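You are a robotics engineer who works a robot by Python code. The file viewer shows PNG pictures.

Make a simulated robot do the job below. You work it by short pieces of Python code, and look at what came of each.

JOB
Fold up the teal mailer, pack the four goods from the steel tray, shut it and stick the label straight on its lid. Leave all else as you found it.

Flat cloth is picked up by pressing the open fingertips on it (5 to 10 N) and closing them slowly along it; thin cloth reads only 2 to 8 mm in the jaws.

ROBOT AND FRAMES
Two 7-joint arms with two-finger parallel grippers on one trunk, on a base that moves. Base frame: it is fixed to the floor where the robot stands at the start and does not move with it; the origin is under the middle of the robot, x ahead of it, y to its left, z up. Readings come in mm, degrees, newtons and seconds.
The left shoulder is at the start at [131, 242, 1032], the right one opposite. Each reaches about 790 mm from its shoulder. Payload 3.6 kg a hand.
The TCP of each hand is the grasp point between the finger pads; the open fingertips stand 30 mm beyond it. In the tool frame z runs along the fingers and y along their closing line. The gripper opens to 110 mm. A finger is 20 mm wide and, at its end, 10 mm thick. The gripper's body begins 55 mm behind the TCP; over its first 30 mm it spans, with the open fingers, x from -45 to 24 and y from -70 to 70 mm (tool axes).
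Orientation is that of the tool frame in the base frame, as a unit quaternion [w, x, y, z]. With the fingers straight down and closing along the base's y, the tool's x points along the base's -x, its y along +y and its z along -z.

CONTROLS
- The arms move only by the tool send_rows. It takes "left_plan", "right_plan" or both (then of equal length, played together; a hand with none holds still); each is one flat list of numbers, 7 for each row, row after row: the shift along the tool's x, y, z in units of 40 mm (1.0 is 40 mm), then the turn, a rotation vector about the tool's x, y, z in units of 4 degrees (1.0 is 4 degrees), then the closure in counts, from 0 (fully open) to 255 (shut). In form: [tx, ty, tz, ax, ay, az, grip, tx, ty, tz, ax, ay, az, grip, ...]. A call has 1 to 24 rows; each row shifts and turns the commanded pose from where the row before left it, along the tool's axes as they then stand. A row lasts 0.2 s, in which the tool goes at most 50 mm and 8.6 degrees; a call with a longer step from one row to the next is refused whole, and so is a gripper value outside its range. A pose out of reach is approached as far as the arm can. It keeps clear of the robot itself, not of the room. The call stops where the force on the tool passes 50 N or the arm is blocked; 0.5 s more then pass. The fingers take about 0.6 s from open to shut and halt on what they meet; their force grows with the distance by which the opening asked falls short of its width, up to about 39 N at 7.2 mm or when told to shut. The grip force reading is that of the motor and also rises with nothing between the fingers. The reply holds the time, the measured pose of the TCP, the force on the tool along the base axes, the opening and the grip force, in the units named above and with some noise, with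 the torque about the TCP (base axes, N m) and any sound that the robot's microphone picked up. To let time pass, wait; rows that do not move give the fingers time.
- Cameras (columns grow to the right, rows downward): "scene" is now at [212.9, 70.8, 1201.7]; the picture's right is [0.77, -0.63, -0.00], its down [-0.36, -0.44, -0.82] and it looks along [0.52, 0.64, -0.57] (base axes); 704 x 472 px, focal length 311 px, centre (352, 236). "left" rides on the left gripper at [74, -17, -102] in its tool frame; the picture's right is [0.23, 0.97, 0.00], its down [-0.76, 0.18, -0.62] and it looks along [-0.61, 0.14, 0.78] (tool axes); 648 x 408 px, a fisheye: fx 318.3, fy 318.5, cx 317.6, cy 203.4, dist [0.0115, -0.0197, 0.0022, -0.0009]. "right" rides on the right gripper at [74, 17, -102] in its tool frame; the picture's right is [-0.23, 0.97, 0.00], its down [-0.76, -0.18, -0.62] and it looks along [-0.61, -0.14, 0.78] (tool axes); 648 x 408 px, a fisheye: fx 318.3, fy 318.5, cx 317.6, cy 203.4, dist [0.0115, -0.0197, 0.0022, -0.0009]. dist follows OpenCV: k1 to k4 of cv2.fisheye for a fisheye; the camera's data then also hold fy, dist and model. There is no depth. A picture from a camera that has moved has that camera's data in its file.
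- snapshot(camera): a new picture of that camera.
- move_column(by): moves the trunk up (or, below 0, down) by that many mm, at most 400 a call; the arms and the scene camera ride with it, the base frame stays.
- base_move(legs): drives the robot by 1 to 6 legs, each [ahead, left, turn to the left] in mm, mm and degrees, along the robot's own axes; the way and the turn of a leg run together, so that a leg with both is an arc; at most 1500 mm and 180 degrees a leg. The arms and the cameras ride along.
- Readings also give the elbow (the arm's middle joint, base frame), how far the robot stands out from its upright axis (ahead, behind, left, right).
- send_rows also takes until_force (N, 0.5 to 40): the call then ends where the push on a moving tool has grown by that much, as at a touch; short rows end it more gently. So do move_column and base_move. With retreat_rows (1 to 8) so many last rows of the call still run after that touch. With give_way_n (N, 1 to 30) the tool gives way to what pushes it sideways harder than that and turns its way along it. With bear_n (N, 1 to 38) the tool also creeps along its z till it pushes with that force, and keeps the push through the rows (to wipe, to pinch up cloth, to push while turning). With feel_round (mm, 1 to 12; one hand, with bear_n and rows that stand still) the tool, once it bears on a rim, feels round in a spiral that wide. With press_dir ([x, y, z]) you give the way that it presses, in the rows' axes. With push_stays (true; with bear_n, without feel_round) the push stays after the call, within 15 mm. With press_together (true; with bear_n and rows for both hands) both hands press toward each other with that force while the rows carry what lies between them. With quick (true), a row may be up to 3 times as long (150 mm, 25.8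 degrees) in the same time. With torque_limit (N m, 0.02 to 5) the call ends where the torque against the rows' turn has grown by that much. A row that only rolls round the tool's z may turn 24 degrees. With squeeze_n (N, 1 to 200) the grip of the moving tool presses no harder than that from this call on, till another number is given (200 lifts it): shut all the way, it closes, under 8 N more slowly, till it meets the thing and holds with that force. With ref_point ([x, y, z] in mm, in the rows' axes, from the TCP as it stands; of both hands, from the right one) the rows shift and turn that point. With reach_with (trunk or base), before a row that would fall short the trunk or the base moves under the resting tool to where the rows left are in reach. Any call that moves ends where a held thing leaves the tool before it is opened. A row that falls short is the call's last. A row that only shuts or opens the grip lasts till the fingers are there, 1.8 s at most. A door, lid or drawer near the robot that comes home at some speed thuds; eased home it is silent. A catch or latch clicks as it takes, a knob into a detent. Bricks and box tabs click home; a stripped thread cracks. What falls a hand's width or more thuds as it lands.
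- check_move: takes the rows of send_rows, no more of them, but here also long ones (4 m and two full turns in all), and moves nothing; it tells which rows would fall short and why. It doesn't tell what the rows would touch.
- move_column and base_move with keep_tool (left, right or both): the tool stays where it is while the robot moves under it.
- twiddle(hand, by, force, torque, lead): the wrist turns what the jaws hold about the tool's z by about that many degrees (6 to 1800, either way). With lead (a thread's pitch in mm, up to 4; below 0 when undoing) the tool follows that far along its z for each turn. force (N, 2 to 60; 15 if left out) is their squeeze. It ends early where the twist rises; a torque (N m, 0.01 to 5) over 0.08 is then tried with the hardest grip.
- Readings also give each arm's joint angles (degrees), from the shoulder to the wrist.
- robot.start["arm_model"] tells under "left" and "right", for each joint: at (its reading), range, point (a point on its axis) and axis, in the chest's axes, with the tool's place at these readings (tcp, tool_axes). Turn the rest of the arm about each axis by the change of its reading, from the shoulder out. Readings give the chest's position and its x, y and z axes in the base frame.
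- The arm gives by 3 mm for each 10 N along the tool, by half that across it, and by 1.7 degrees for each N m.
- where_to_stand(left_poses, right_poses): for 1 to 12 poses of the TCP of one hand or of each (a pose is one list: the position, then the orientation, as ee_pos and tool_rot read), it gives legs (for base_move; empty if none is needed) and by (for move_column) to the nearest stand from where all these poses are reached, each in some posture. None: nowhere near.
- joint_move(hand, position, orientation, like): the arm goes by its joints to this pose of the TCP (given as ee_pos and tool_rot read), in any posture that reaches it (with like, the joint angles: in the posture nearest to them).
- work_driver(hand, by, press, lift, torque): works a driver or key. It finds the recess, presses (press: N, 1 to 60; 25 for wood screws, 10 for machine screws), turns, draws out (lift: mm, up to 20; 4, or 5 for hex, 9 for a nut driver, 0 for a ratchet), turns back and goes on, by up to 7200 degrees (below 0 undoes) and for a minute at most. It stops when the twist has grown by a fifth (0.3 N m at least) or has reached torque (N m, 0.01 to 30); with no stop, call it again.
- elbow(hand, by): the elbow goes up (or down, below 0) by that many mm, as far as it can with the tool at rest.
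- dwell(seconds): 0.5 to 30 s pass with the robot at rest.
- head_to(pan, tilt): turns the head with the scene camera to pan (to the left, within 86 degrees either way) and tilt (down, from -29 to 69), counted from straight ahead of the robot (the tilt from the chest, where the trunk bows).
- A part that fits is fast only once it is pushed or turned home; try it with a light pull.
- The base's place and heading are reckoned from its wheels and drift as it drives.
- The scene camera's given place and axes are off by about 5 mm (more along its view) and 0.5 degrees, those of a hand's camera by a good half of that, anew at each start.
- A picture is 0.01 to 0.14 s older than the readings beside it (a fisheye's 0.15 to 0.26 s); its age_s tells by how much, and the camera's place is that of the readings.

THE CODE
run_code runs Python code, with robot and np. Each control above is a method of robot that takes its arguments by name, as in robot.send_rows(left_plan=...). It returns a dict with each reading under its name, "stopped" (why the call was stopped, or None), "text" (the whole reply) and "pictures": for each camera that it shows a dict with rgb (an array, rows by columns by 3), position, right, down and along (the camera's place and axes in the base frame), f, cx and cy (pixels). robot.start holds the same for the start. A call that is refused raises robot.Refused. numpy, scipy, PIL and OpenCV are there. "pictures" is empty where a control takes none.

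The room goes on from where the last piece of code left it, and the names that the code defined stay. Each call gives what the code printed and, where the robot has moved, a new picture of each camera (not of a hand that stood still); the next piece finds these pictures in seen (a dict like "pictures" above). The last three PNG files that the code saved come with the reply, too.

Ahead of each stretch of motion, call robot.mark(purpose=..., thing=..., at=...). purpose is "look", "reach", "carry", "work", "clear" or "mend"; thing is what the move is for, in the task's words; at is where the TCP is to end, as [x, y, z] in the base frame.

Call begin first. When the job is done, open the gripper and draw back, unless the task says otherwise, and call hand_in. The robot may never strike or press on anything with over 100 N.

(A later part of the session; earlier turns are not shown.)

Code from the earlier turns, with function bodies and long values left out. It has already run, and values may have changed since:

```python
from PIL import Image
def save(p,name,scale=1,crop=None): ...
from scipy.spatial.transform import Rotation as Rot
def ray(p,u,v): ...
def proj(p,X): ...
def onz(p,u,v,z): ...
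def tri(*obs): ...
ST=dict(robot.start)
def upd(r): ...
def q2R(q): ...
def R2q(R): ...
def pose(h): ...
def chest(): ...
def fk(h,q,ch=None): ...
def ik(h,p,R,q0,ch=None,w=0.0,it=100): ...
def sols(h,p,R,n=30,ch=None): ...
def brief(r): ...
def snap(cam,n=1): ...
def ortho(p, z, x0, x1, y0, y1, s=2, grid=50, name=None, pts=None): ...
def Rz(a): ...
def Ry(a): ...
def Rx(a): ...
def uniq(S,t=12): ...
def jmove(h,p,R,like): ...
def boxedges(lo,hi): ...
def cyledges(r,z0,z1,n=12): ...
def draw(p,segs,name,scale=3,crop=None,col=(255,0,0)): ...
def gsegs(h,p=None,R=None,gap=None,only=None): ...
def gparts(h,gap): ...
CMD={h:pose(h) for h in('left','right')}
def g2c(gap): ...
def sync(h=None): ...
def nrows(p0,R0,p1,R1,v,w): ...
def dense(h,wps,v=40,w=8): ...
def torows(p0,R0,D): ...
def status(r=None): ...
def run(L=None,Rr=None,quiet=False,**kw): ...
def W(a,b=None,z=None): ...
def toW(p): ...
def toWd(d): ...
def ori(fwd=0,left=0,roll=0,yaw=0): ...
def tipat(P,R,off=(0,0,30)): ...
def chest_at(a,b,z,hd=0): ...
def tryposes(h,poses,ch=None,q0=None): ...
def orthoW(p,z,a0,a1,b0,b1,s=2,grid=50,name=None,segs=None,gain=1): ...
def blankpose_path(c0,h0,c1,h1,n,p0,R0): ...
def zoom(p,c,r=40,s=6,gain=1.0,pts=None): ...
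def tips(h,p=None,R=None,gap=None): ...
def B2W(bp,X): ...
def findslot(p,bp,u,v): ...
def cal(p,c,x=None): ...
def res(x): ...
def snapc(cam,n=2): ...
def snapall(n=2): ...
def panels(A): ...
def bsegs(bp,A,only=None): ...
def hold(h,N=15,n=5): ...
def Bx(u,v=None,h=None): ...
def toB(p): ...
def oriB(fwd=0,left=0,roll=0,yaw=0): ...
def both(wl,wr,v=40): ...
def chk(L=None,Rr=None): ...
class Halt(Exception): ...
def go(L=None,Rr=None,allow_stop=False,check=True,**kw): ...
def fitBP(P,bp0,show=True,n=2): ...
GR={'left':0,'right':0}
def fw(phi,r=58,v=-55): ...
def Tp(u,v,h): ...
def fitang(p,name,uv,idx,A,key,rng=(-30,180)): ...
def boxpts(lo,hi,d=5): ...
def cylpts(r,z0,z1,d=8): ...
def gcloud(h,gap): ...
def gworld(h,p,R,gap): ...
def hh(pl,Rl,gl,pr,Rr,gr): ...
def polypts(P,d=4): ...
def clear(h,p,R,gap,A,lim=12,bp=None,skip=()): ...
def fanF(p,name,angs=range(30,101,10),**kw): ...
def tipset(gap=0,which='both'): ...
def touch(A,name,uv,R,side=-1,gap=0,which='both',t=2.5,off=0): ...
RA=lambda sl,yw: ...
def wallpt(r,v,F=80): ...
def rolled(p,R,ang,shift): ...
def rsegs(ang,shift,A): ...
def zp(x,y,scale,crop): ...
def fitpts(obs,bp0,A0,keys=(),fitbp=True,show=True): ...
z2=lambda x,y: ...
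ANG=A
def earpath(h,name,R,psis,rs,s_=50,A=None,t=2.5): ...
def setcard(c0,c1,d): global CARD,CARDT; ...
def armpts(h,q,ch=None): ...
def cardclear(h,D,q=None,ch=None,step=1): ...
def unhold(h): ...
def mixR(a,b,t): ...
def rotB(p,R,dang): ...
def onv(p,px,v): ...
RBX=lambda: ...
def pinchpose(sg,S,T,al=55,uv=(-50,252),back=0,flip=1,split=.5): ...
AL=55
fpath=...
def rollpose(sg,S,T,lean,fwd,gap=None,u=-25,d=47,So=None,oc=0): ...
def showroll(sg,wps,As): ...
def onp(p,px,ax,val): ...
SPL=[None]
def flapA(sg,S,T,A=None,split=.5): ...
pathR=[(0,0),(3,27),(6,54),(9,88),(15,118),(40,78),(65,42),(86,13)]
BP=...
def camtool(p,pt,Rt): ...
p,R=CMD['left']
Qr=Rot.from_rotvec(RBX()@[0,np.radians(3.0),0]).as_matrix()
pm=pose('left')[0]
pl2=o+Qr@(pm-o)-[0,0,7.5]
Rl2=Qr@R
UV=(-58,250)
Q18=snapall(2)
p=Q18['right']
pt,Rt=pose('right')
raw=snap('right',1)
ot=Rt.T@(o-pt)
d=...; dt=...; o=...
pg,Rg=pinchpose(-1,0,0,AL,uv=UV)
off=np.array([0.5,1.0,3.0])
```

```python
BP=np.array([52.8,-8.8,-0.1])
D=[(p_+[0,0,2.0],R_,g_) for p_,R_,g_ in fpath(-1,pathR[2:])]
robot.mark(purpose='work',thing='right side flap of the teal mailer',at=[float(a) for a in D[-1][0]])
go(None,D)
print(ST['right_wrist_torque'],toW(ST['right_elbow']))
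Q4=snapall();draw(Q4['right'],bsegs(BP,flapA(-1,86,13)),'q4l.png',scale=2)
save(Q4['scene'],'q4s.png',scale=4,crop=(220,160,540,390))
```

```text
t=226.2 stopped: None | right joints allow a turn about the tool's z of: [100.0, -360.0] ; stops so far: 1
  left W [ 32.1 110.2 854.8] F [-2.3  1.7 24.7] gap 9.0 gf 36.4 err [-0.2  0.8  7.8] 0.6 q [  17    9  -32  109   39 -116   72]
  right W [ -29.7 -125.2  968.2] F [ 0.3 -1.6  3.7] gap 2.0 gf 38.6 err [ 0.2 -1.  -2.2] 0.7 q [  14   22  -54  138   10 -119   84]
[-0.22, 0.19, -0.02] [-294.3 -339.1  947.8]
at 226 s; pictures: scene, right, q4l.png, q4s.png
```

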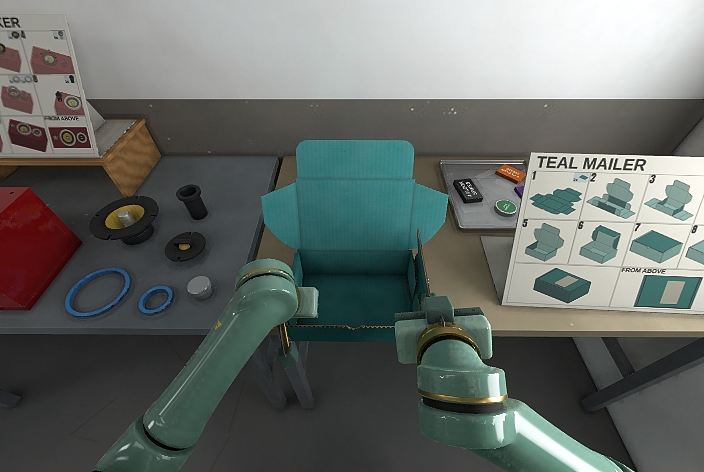

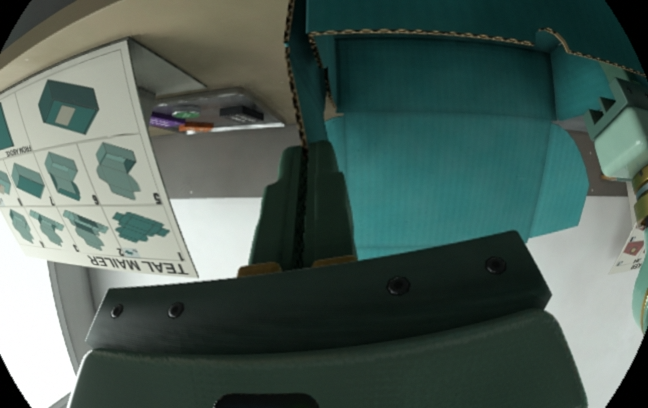

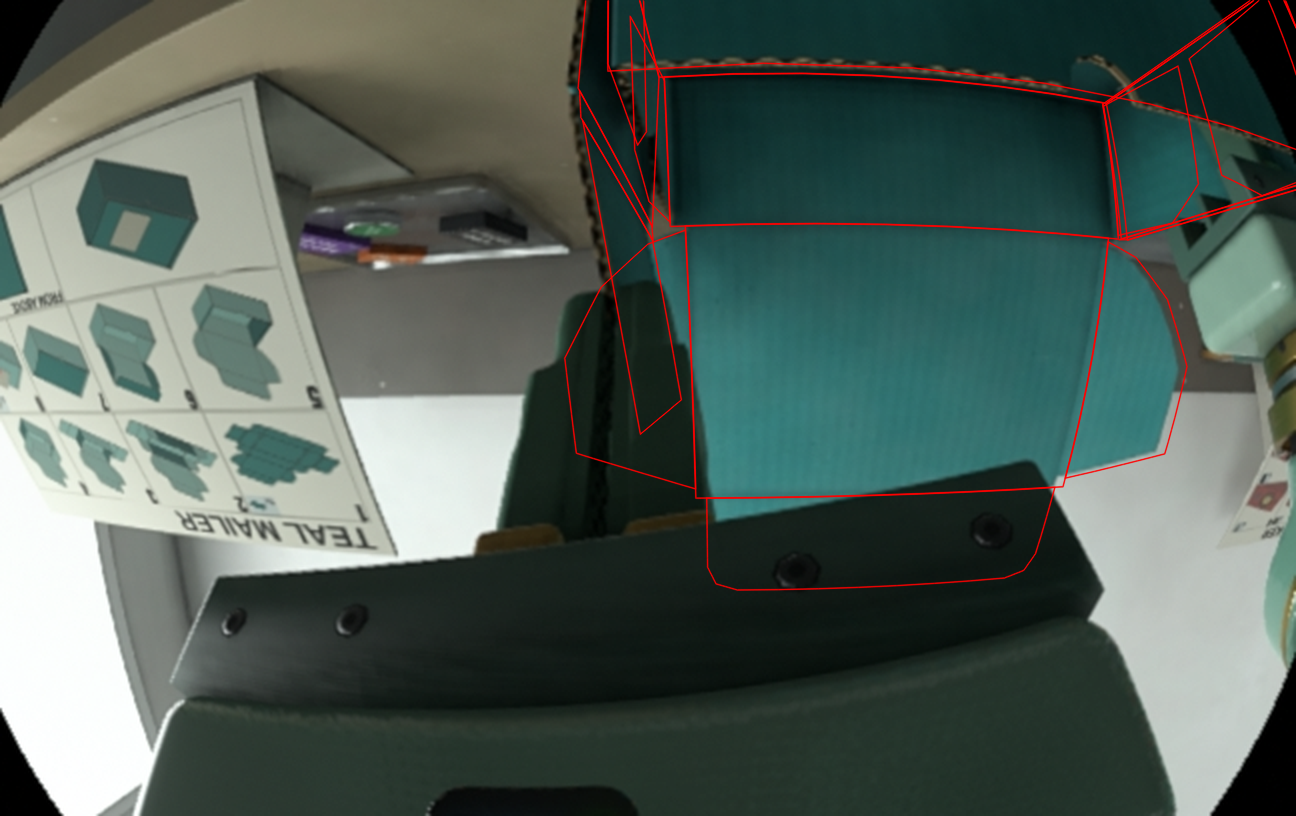

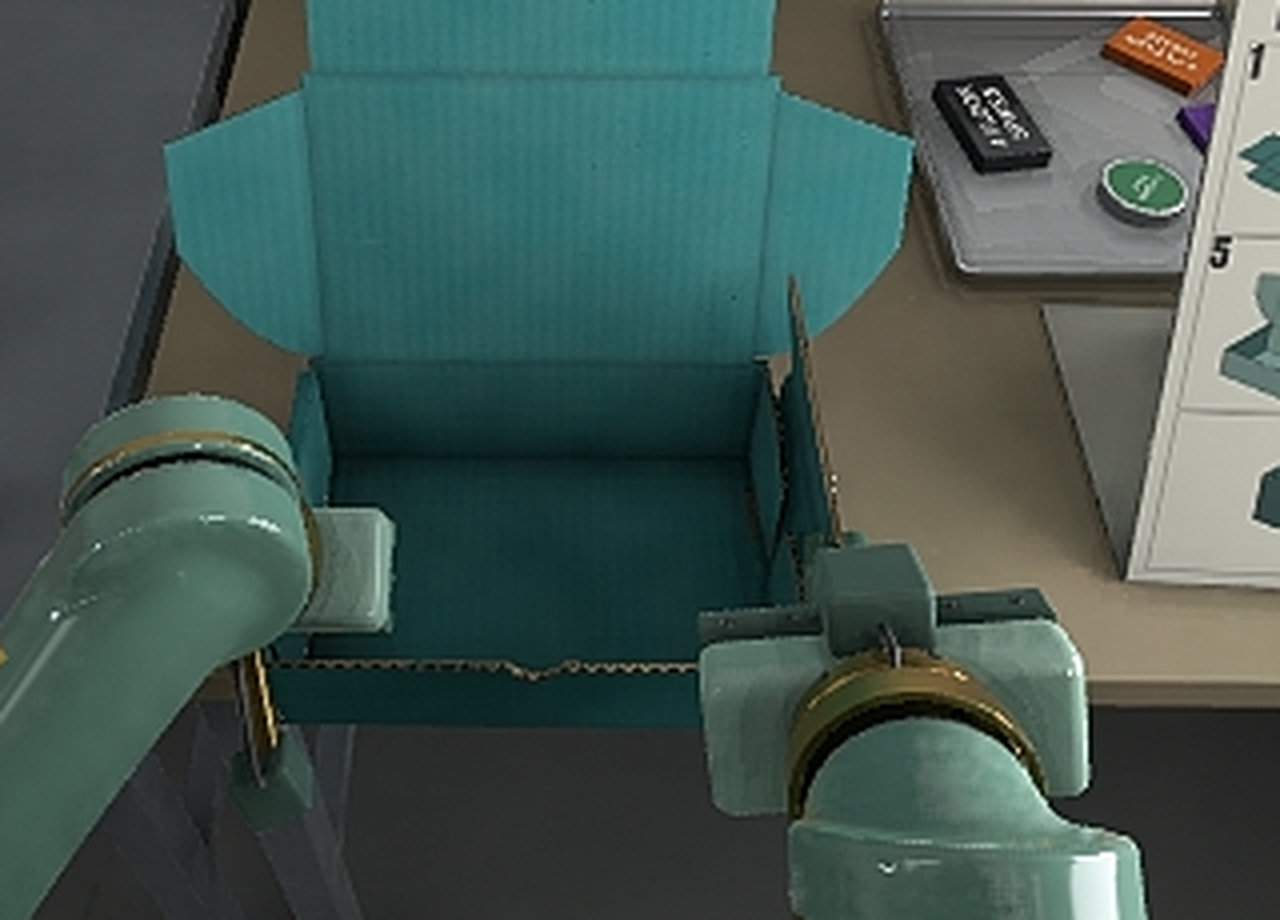

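```python
p1,R1=pinchpose(-1,66,22,AL,uv=UV);p2,R2=pinchpose(-1,45,34,45,uv=(-55,262))
R3=oriB(fwd=30,left=20);p3=tipat(Bx(-45,-200,152),R3,(0,20,30))
R4=oriB(fwd=24,left=30);p4=tipat(Bx(-15,-228,122),R4,(0,30,30))
wr=[(p1,R1,g2c(8),2),(p2,R2,g2c(24)),(p3,R3,g2c(40)),(p4,R4,g2c(60))]
SPL[0]=lambda T:float(np.interp(T,[0,80,133,145,168,180],[0,5,27,38,58,63]))
s1=[(38,45,32,23,68),(50,55,32,23,74),(60,68,32,23,78),(68,82,32,23,80),(74,92,32,23,76)]
w1=[rollpose(-1,*s,u=5,d=43) for s in s1]
s2=[(89,80,30,23,5),(90,100,22,24,8),(90,125,12,25,12),(90,150,4,26,16),(90,168,0,27,20),(90,178,0,27,22)]
w2=[rollpose(-1,*s[:4],So=89.5,u=s[4],d=46) for s in s2]
showroll(-1,w1+w2,[flapA(-1,s[0],s[1]) for s in s1+s2])
up=lambda D:[(d[0]+[0,0,2.0],)+tuple(d[1:]) for d in D]
D=dense('right',up(wr+[(w1[0][0]+RBX()@[0,-8,0],w1[0][1],w1[0][2])]+[w+(2,) for w in w1[1:]]+[w2[0]+(3,)]),v=36)
print(len(D),cardclear('right',D,step=2))
Rp2=oriB(fwd=27);pz=tipat(Bx(22,-116.7,-4),Rp2)
print(chk(None,D+w2[1:]+[(pz,Rp2,255)]))
```

```text
gap 68 in [   5. -197.   92.] out [  21. -263.   54.] ['f+/IR 2'] 258.0
gap 74 in [   5. -168.  105.] out [  22. -239.   65.] ['f+/IR 2'] 229.2
gap 78 in [   5. -139.  108.] out [  23. -213.   65.] ['f+/IR 0'] 200.9
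gap 80 in [   5. -116.  101.] out [  24. -192.   57.] ['f+/IR 1'] 177.4
gap 76 in [   5. -102.   95.] out [  23. -174.   53.] ['f+/IR 1'] 163.3
gap 48 in [  5. -77.  96.] out [  16. -127.   70.] ['f-/EBR 4', 'f-/SR 1', 'f-/PR 1', 'f+/IR 1', 'f-/IR 5'] 138.8
gap 49 in [  8. -72.  81.] out [  17. -127.   61.] ['f-/EBR 1', 'f-/SR 2', 'f-/PR 6', 'f+/IR 1'] 134.5
gap 43 in [ 12. -75.  61.] out [  17. -127.   51.] ['f-/EBR 0', 'f-/SR 2', 'f+/IR 2'] 131.4
gap 31 in [ 16. -86.  44.] out [  17. -127.   41.] ['f-/EBR 0', 'f-/SR 2', 'f-/PR 4', 'f+/IR 1'] 123.8
gap 19 in [ 20. -98.  35.] out [  20. -127.   35.] ['f-/EFR 5', 'f-/EBR 0', 'f-/SR 2', 'f-/PR 2', 'f+/IR 2'] 123.8
gap 11 in [  22. -106.   32.] out [  22. -127.   32.] ['f-/EFR 5', 'f-/EBR 0', 'f-/SR 2', 'f+/PR 3', 'f-/PR 2', 'f+/IR 2'] 127.8
22 [(197, 'f-', 285, 87, 0), (160, 'f-', 246, 89, 13), (133, 'f-', 226, 85, 4), (118, 'f-', 206, 72, 0), (49, 'f-', 136, 45, 0), (24, 'f-', 96, 40, 0), (51, 'f-', 104, 48, 0), (71, 'body', 109, 53, 0), (83, 'body', 113, 55, 0), (93, 'body', 118, 57, 0), (118, 'body', 139, 63, 0)]
True
at 226 s; pictures: scene
```

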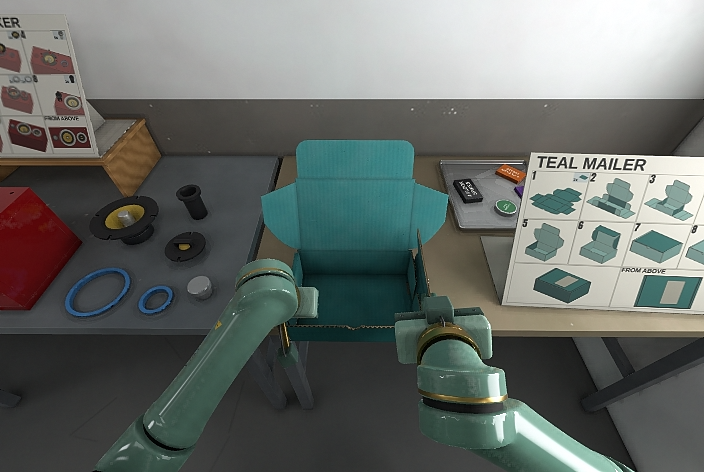

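```python
s1=[(38,45,32,23,54),(50,55,32,23,66),(60,68,32,23,78),(68,82,32,23,80),(74,92,32,23,76)]
w1=[rollpose(-1,*s,u=u_,d=43) for s,u_ in zip(s1,(-4,-2,0,2,4))]
R4=oriB(fwd=24,left=30);p4=tipat(Bx(-20,-226,122),R4,(0,25,30));wr[-1]=(p4,R4,g2c(50))
Da=dense('right',up(wr+[(w1[0][0]+RBX()@[0,-8,0],w1[0][1],w1[0][2])]),v=36)
print(cardclear('right',Da[-4:]))
robot.mark(purpose='reach',thing='outer face of the right inner wall of the teal mailer',at=[float(a) for a in Da[-1][0]])
go(None,Da,quiet=True)
robot.mark(purpose='work',thing='right side wall of the teal mailer',at=[float(a) for a in w2[0][0]])
go(None,dense('right',up([w+(2,) for w in w1[1:]]+[w2[0]+(3,)]),v=30))
Q6=snapall();draw(Q6['right'],bsegs(BP,flapA(-1,89,80)),'q6l.png',scale=2)
save(Q6['scene'],'q6s.png',scale=4,crop=(220,160,540,390))
```

```text
[(89, 'f-', 174, 59, 0), (61, 'f-', 143, 48, 0), (51, 'f-', 125, 46, 0), (42, 'f-', 107, 43, 0)]
t=231.9 stopped: None | right joints allow a turn about the tool's z of: [110.0, -250.0] ; stops so far: 1
  left W [ 32.3 110.2 854.8] F [-2.5  2.3 24.2] gap 9.0 gf 36.3 err [-0.   0.8  7.8] 0.6 q [  17    9  -32  109   39 -116   72]
  right W [  53.3 -126.1  931.3] F [ 0.3 -1.2  1. ] gap 47.7 gf 0.1 err [ 0.3 -0.3 -1.9] 0.4 q [ 34  38 -41 114  75 -82  67]
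at 232 s; pictures: scene, right, q6l.png, q6s.png
```

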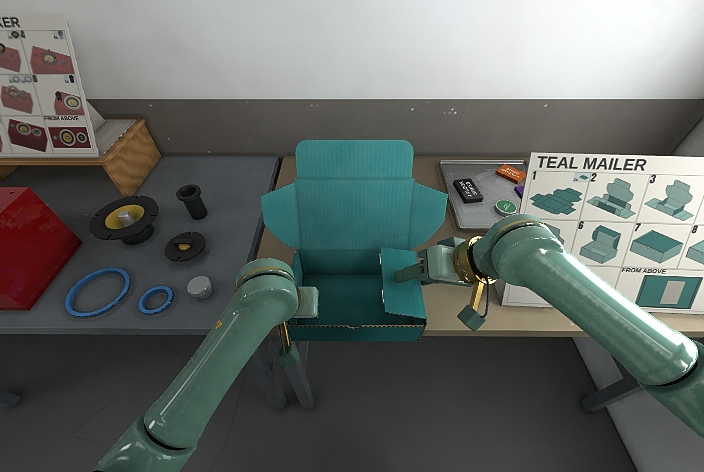

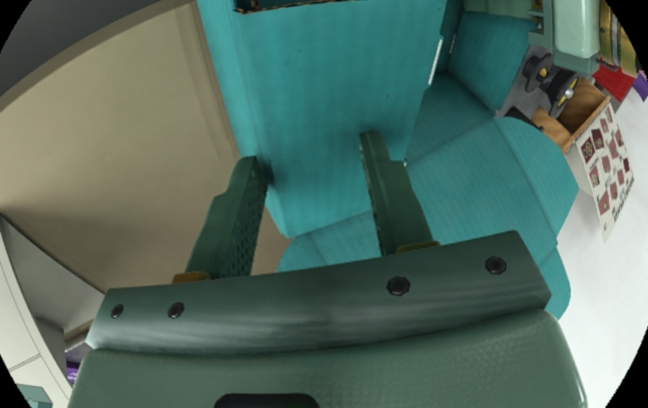

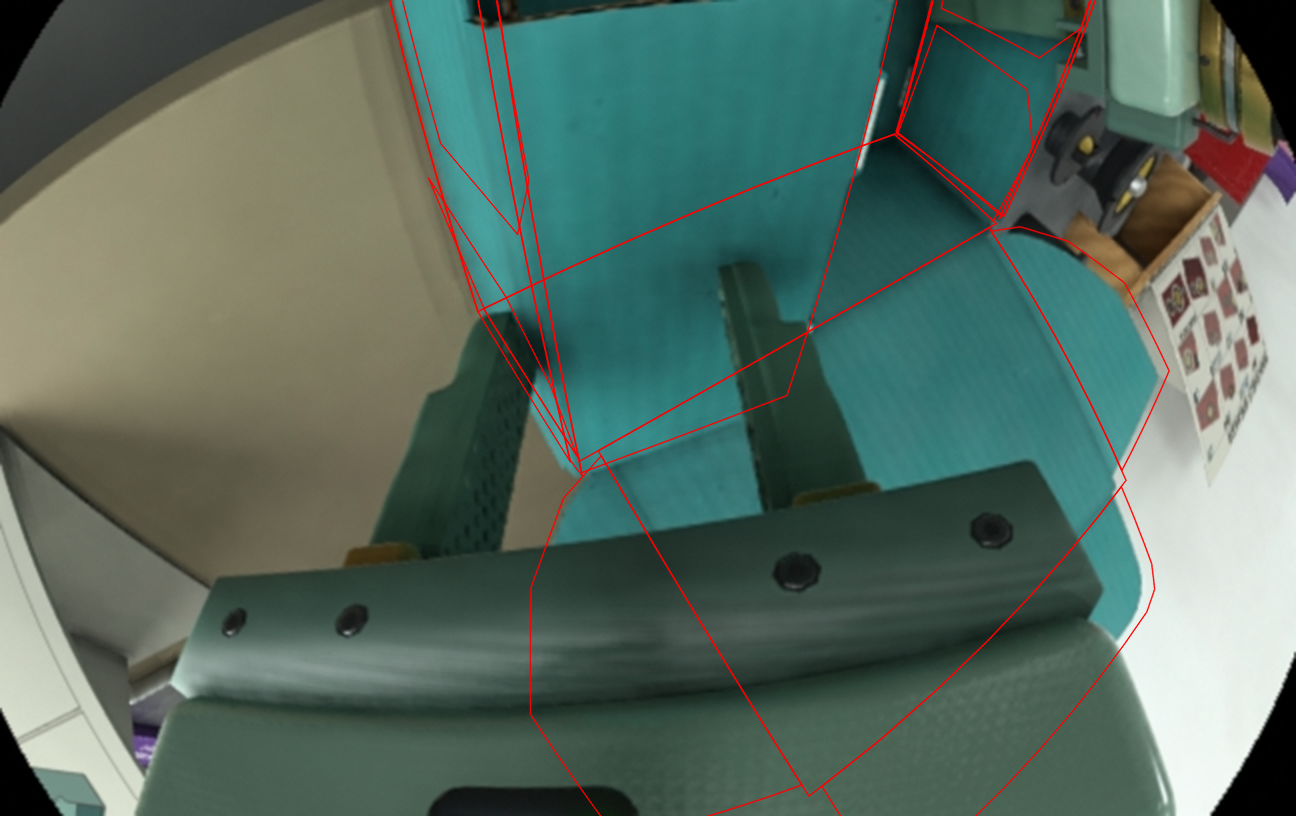

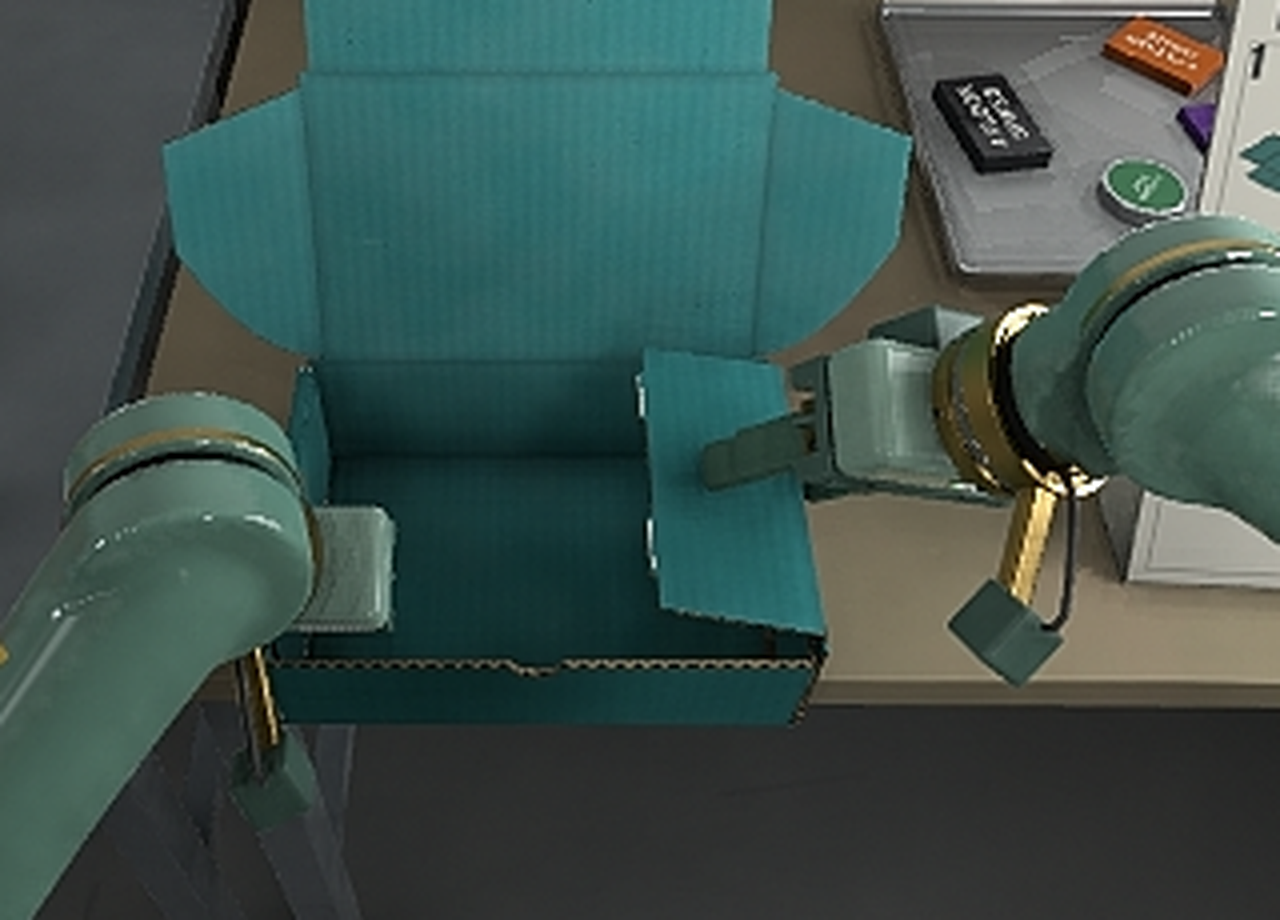

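```python
print(toB(onz(Q6['scene'],*zp(540,673,4,(220,160,540,390)),824+66)))
BP=np.array([54.5,-9.3,0.2])
w2=[rollpose(-1,*s[:4],So=89.5,u=s[4],d=47) for s in s2]
robot.mark(purpose='work',thing='right inner wall of the teal mailer',at=[float(a) for a in w2[-1][0]])
go(None,dense('right',up([w+(3,) for w in w2[1:]]),v=20))
print(ST['right_wrist_torque'])
Q7=snapall();save(Q7['right'],'q7l.png',scale=2)
save(Q7['scene'],'q7s.png',scale=4,crop=(220,160,540,390))
```

```text
[-80.2  -1.4  66. ]
t=235.4 stopped: None | right joints allow a turn about the tool's z of: [120.0, -310.0] ; stops so far: 1
  left W [ 32.3 110.4 854.7] F [ 0.2  1.2 25.5] gap 9.0 gf 36.3 err [-0.   1.   7.7] 0.8 q [  17    8  -32  109   40 -116   72]
  right W [  61.1 -123.9  884.1] F [-5.7  2.4  7.9] gap 10.9 gf 8.7 err [-2.2  2.1  0.2] 0.7 q [  38   26  -55  109   54 -109   92]
[0.09, 0.1, 0.08]
at 236 s; pictures: scene, right, q7l.png, q7s.png
```

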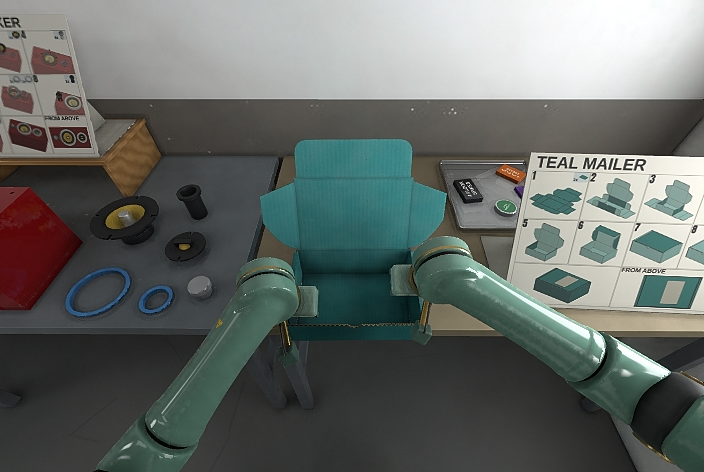

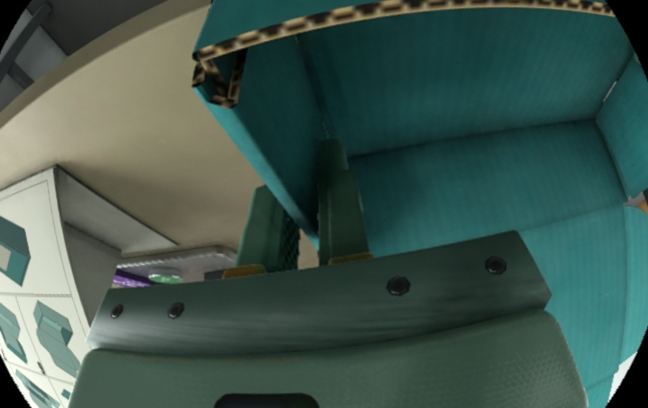

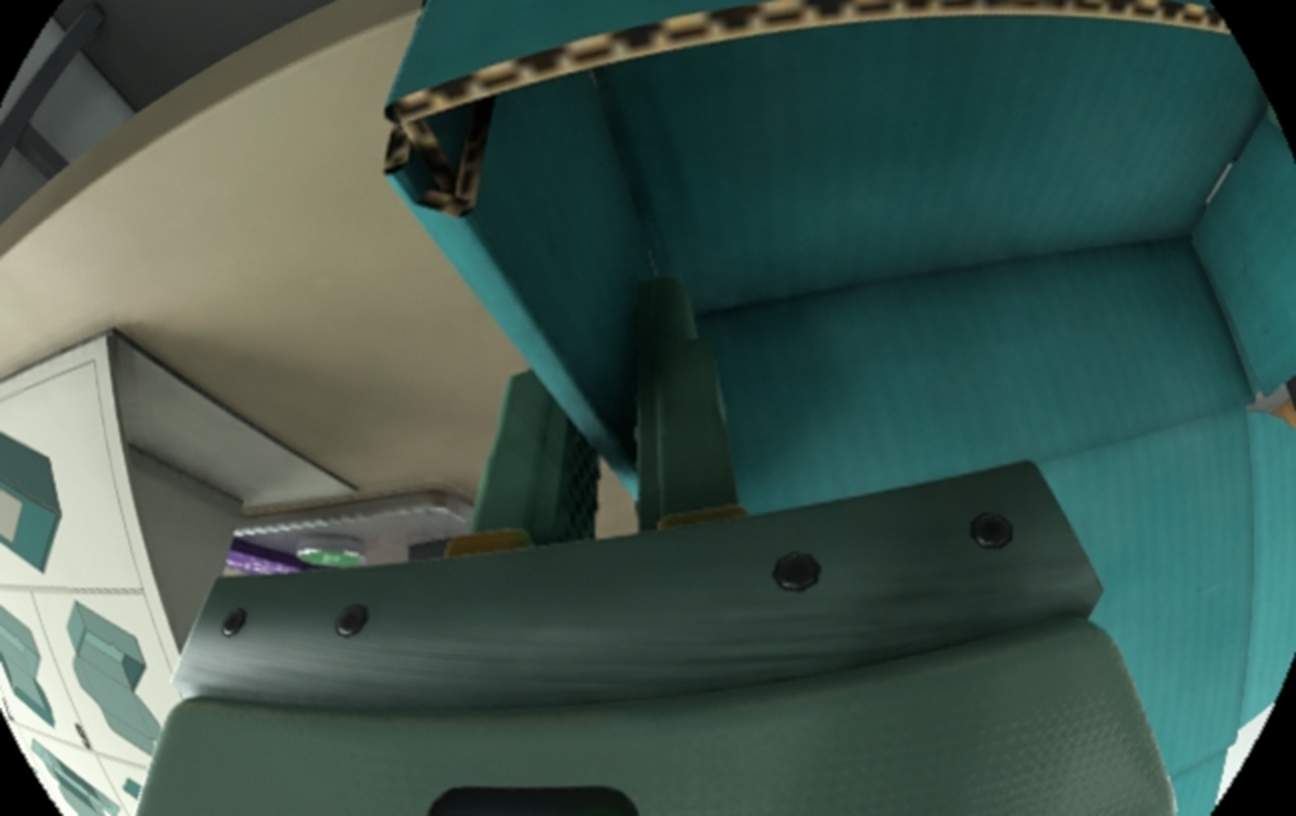

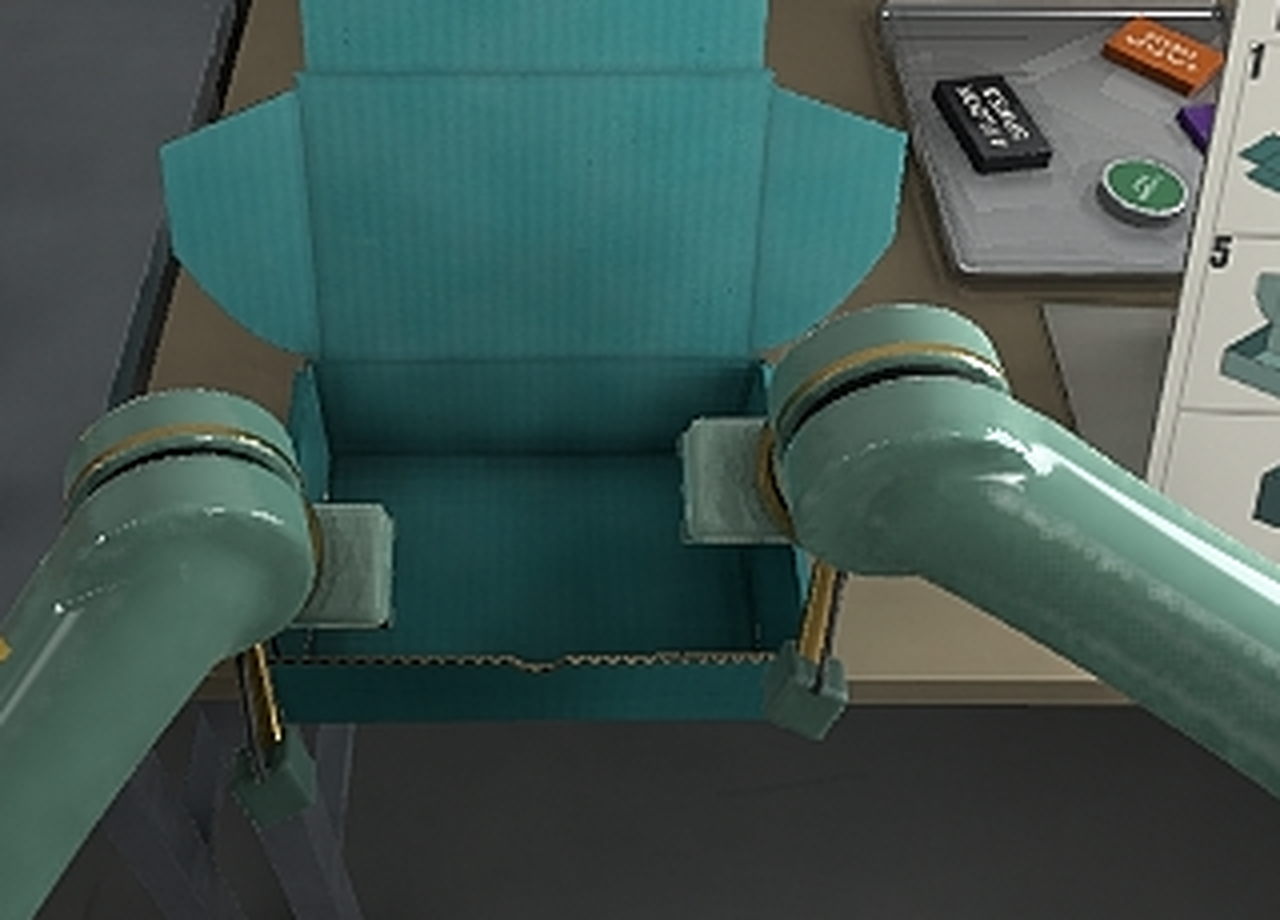

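```python
pm=toB(pose('right')[0]);print(pm,110*(1-GR['right']/255))
Rp2=oriB(fwd=27,yaw=0.3);vv=pm[1]-1.2
pa=tipat(Bx(21,vv,13),Rp2);pz=tipat(Bx(21,vv,-4.5),Rp2)
robot.mark(purpose='work',thing='tabs of the right inner wall of the teal mailer',at=[float(a) for a in tipat(Bx(21,vv,7),Rp2)])
g=g2c(10.0)
r=go(None,dense('right',[(pa,Rp2,g,3),(pz,Rp2,g,4),(pz,Rp2,g,3)]),allow_stop=True)
print(ST['right_wrist_torque'],toB(pose('right')[0]+Rp2@[24,0,-55]))
Q8=snapall();save(Q8['right'],'q7l.png',scale=2)
```

```text
[   6.2 -114.6   60.1] 10.999999999999998
t=237.8 stopped: None | right joints allow a turn about the tool's z of: [120.0, -310.0] ; stops so far: 1
  left W [ 32.4 110.3 854.7] F [ 1.9  1.  23.9] gap 9.0 gf 36.9 err [0.1 0.9 7.7] 0.8 q [  18    8  -32  109   40 -116   72]
  right W [  62.2 -125.3  856.8] F [-3.8 -1.5 34. ] gap 10.3 gf 3.2 err [-0.1 -0.2 10.6] 1.1 q [  37   26  -56  105   51 -104   89]
[-0.01, 1.22, -0.12] [ -39.  -116.3   70.9]
at 238 s; pictures: scene, right, q7l.png
```

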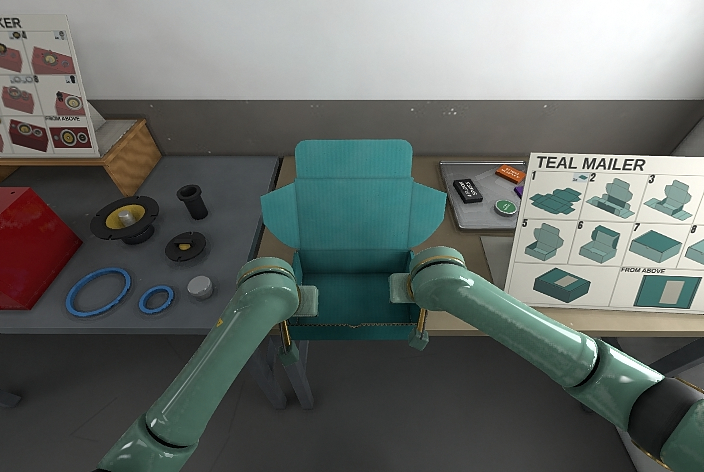

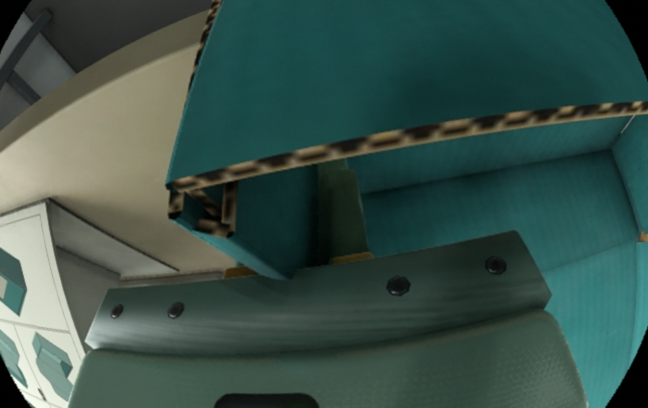

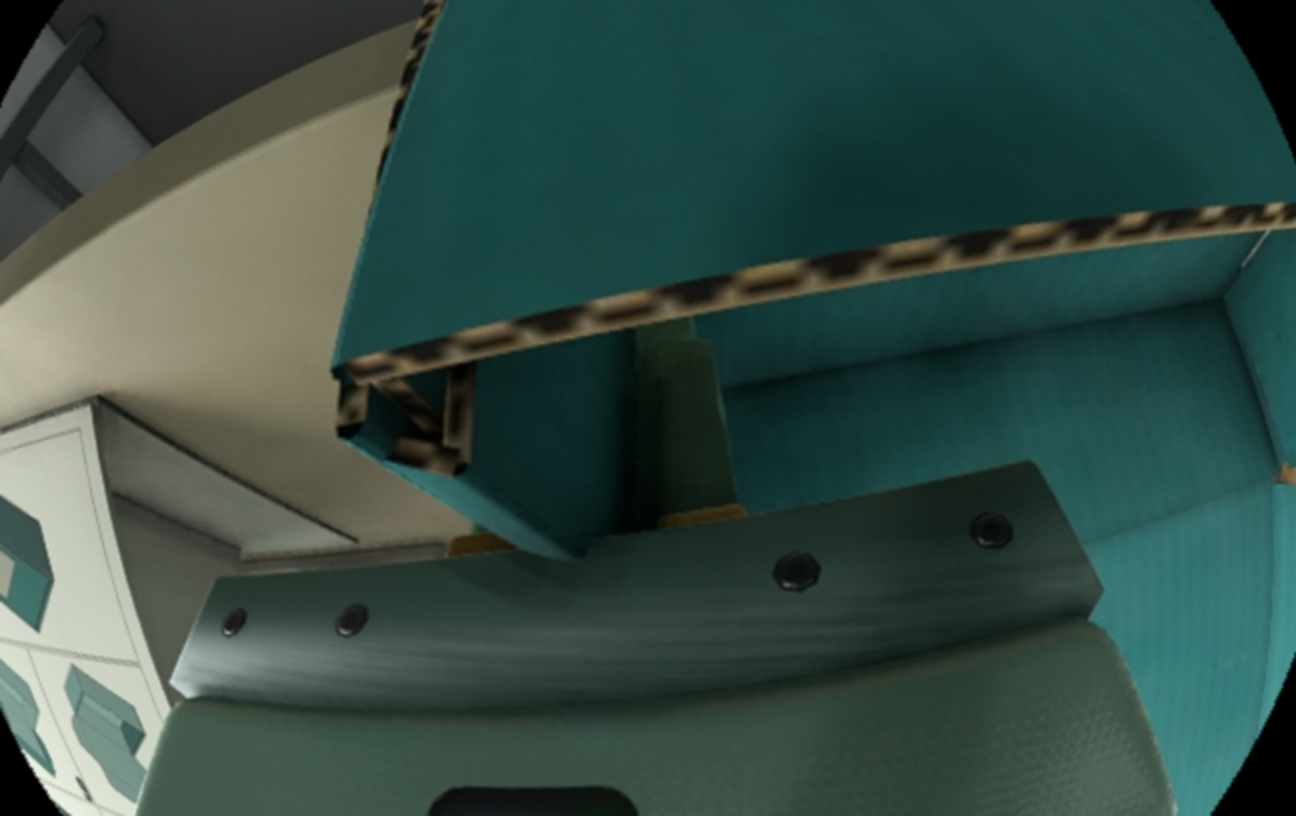

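```python
p,R=CMD['right']
r=go(None,[(p-[0,0,2.5]+RBX()@[0,-0.6,0],R,g2c(9.0))]*7,allow_stop=True)
print(ST['right_wrist_torque'],toB(pose('right')[0]+Rp2@[24,0,-55]))
Q8=snapall();save(Q8['right'],'q7l.png',scale=2);save(Q8['scene'],'q7s.png',scale=4,crop=(220,160,540,390))
```

```text
t=239.3 stopped: None | right joints allow a turn about the tool's z of: [120.0, -310.0] ; stops so far: 1
  left W [ 32.3 110.3 854.7] F [ 3.9 -0.4 22.9] gap 9.0 gf 36.4 err [-0.   0.9  7.7] 0.8 q [  18    8  -32  109   40 -116   72]
  right W [  62.2 -125.2  856.7] F [-2.4 -1.2 39.4] gap 9.7 gf 18.7 err [-0.1  0.5 13. ] 1.1 q [  37   26  -56  105   51 -104   89]
[0.11, 1.2, -0.15] [ -39.  -116.2   70.8]
at 239 s; pictures: scene, q7l.png, q7s.png
```

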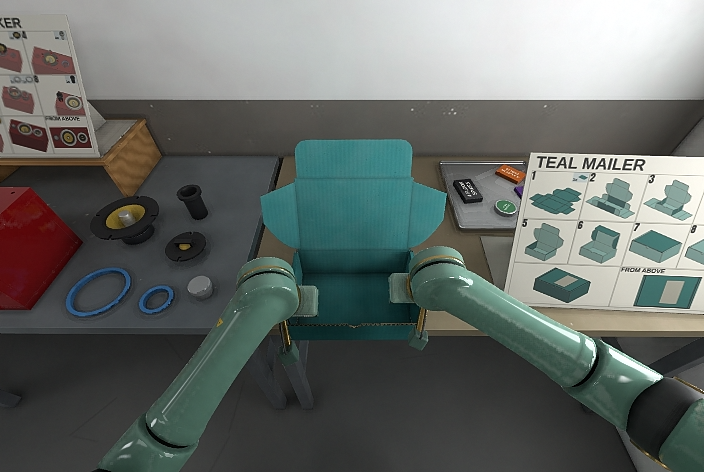

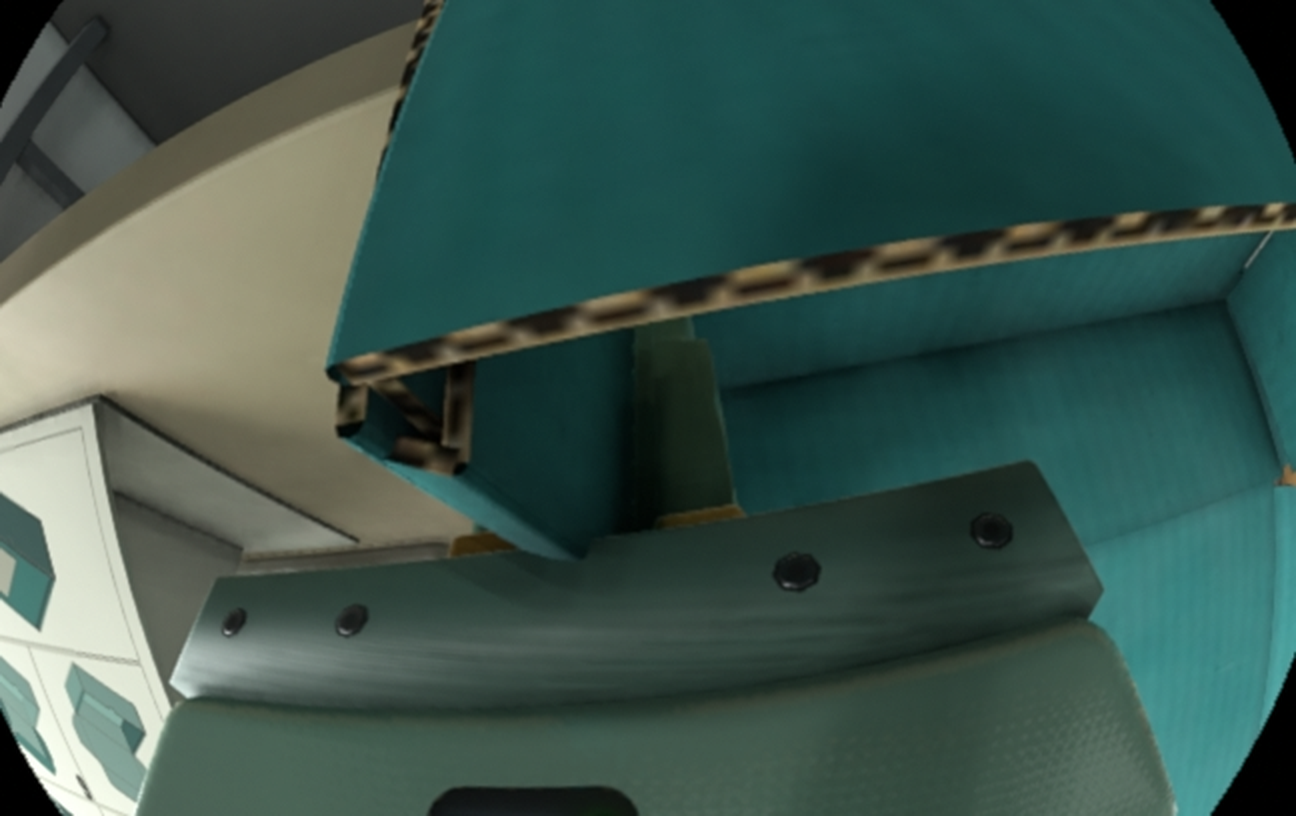

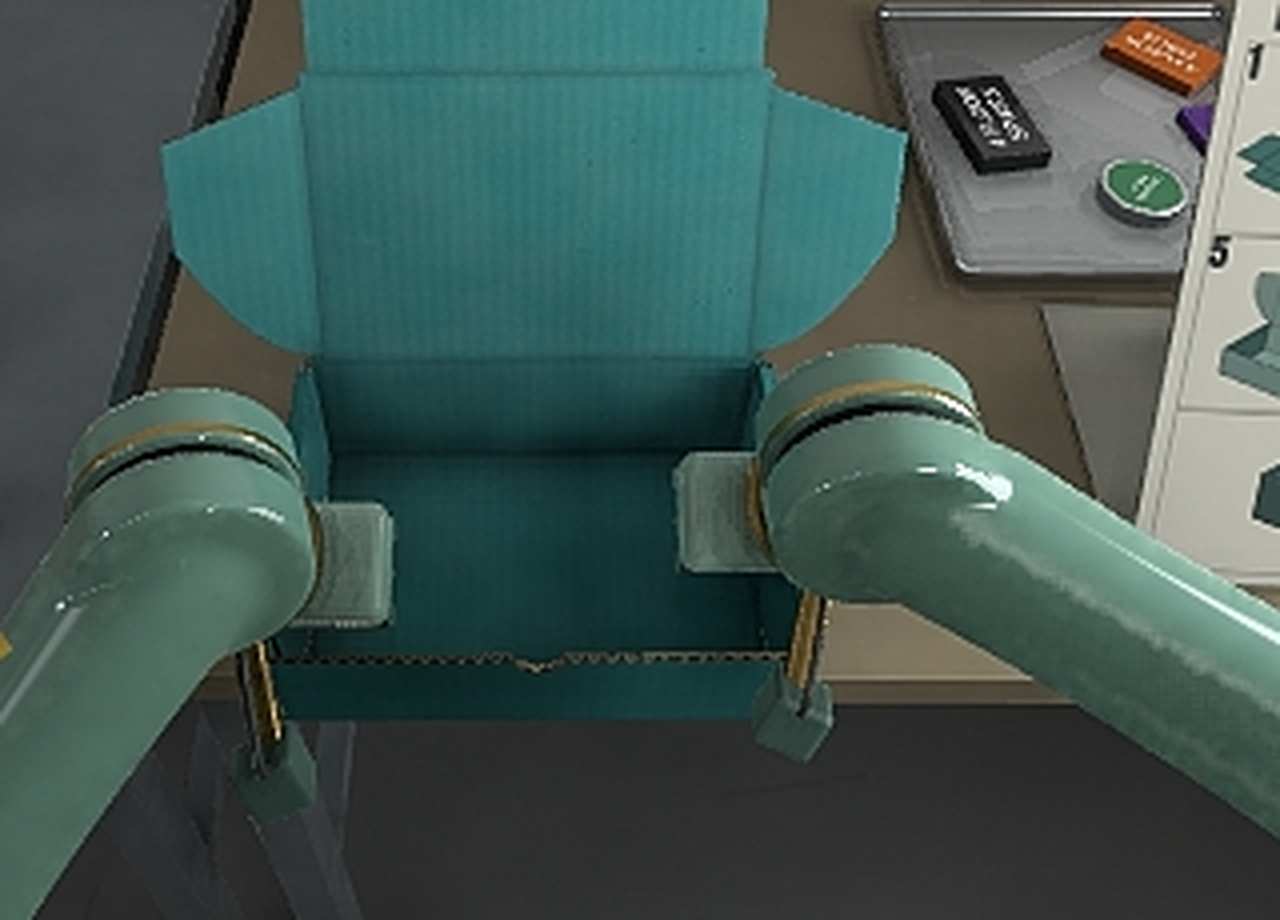

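```python
p,R=CMD['right'];o=p+R@[24,0,-55];Qr=Rot.from_rotvec(RBX()@[0,-np.radians(3.0),0]).as_matrix()
pn=o+Qr@(p-o)-[0,0,1.0];Rn=Qr@R
r=go(None,[(pn,Rn,g2c(10.2))]*8,allow_stop=True)
print(ST['right_wrist_torque'],toB(pose('right')[0]+pose('right')[1]@[24,0,-55]),toB(pose('right')[0]+pose('right')[1]@[10,0,30]))
Q8=snapall();save(Q8['right'],'q7l.png',scale=2)
```

```text
t=241.0 stopped: None | right joints allow a turn about the tool's z of: [120.0, -310.0] ; stops so far: 1
  left W [ 32.2 110.3 854.7] F [ 2.8 -0.3 23.3] gap 9.0 gf 36.5 err [-0.1  0.9  7.7] 0.8 q [  18    8  -32  109   40 -116   72]
  right W [  63.2 -124.2  859.6] F [-3.2 -0.4 37. ] gap 10.8 gf 0.5 err [-1.1  1.6 14.4] 1.5 q [  36   26  -56  106   48 -102   89]
[0.05, 1.69, -0.07] [ -39.1 -115.3   72.5] [  13.8 -114.7    4.5]
at 241 s; pictures: scene, q7l.png
```

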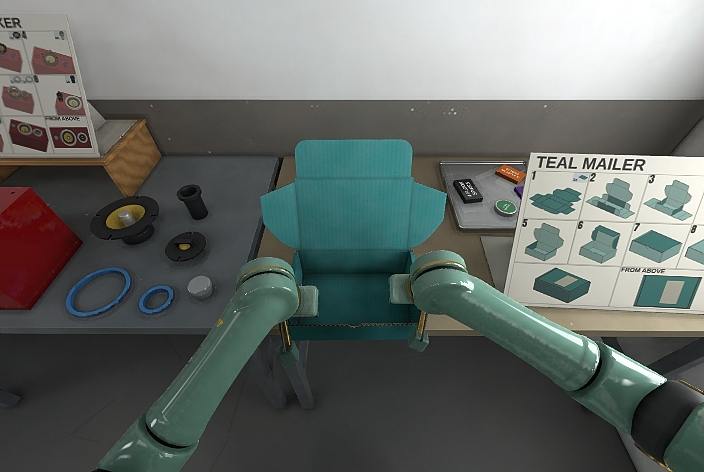

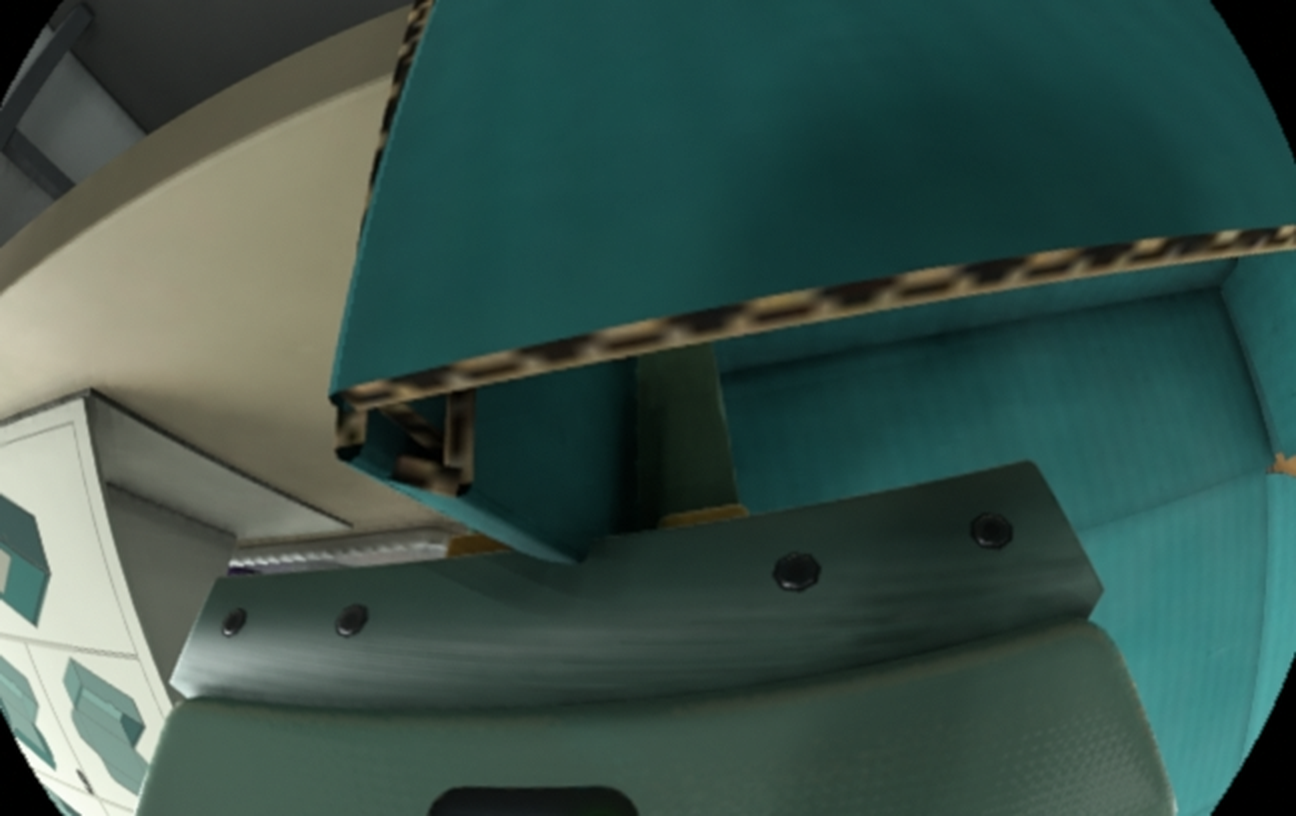

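```python
p,R=CMD['right']
r=go(None,[(p+RBX()@[0,0.8,0],R,255)]*4,allow_stop=True)
print(ST['right_wrist_torque'],toB(pose('right')[0]+pose('right')[1]@[24,0,-55]),toB(pose('right')[0]+pose('right')[1]@[10,0,30]))
Q8=snapall(6);Image.fromarray(zoom(Q8['right'],(215,225),r=55,s=8,gain=1.8)).save('z1.png')
Image.fromarray(np.hstack([zoom(q['scene'],(410,315),r=22,s=12,gain=2.5) for q in (Q4,Q7,Q8)])).save('z2.png')
```

```text
t=242.2 stopped: None | right joints allow a turn about the tool's z of: [120.0, -310.0] ; stops so far: 1
  left W [ 32.1 110.4 854.7] F [ 2.9 -0.7 21.5] gap 9.0 gf 36.9 err [-0.2  1.   7.7] 0.8 q [  18    8  -32  109   40 -116   72]
  right W [  62.5 -124.8  858.5] F [-3.6 -3.7 39.2] gap 8.5 gf 39.7 err [-1.7  0.1 13.3] 1.6 q [  36   26  -56  106   48 -103   89]
[0.06, 2.22, -0.09] [ -39.7 -115.5   71.5] [  13.1 -115.7    3.4]
at 242 s; pictures: scene, z1.png, z2.png
```

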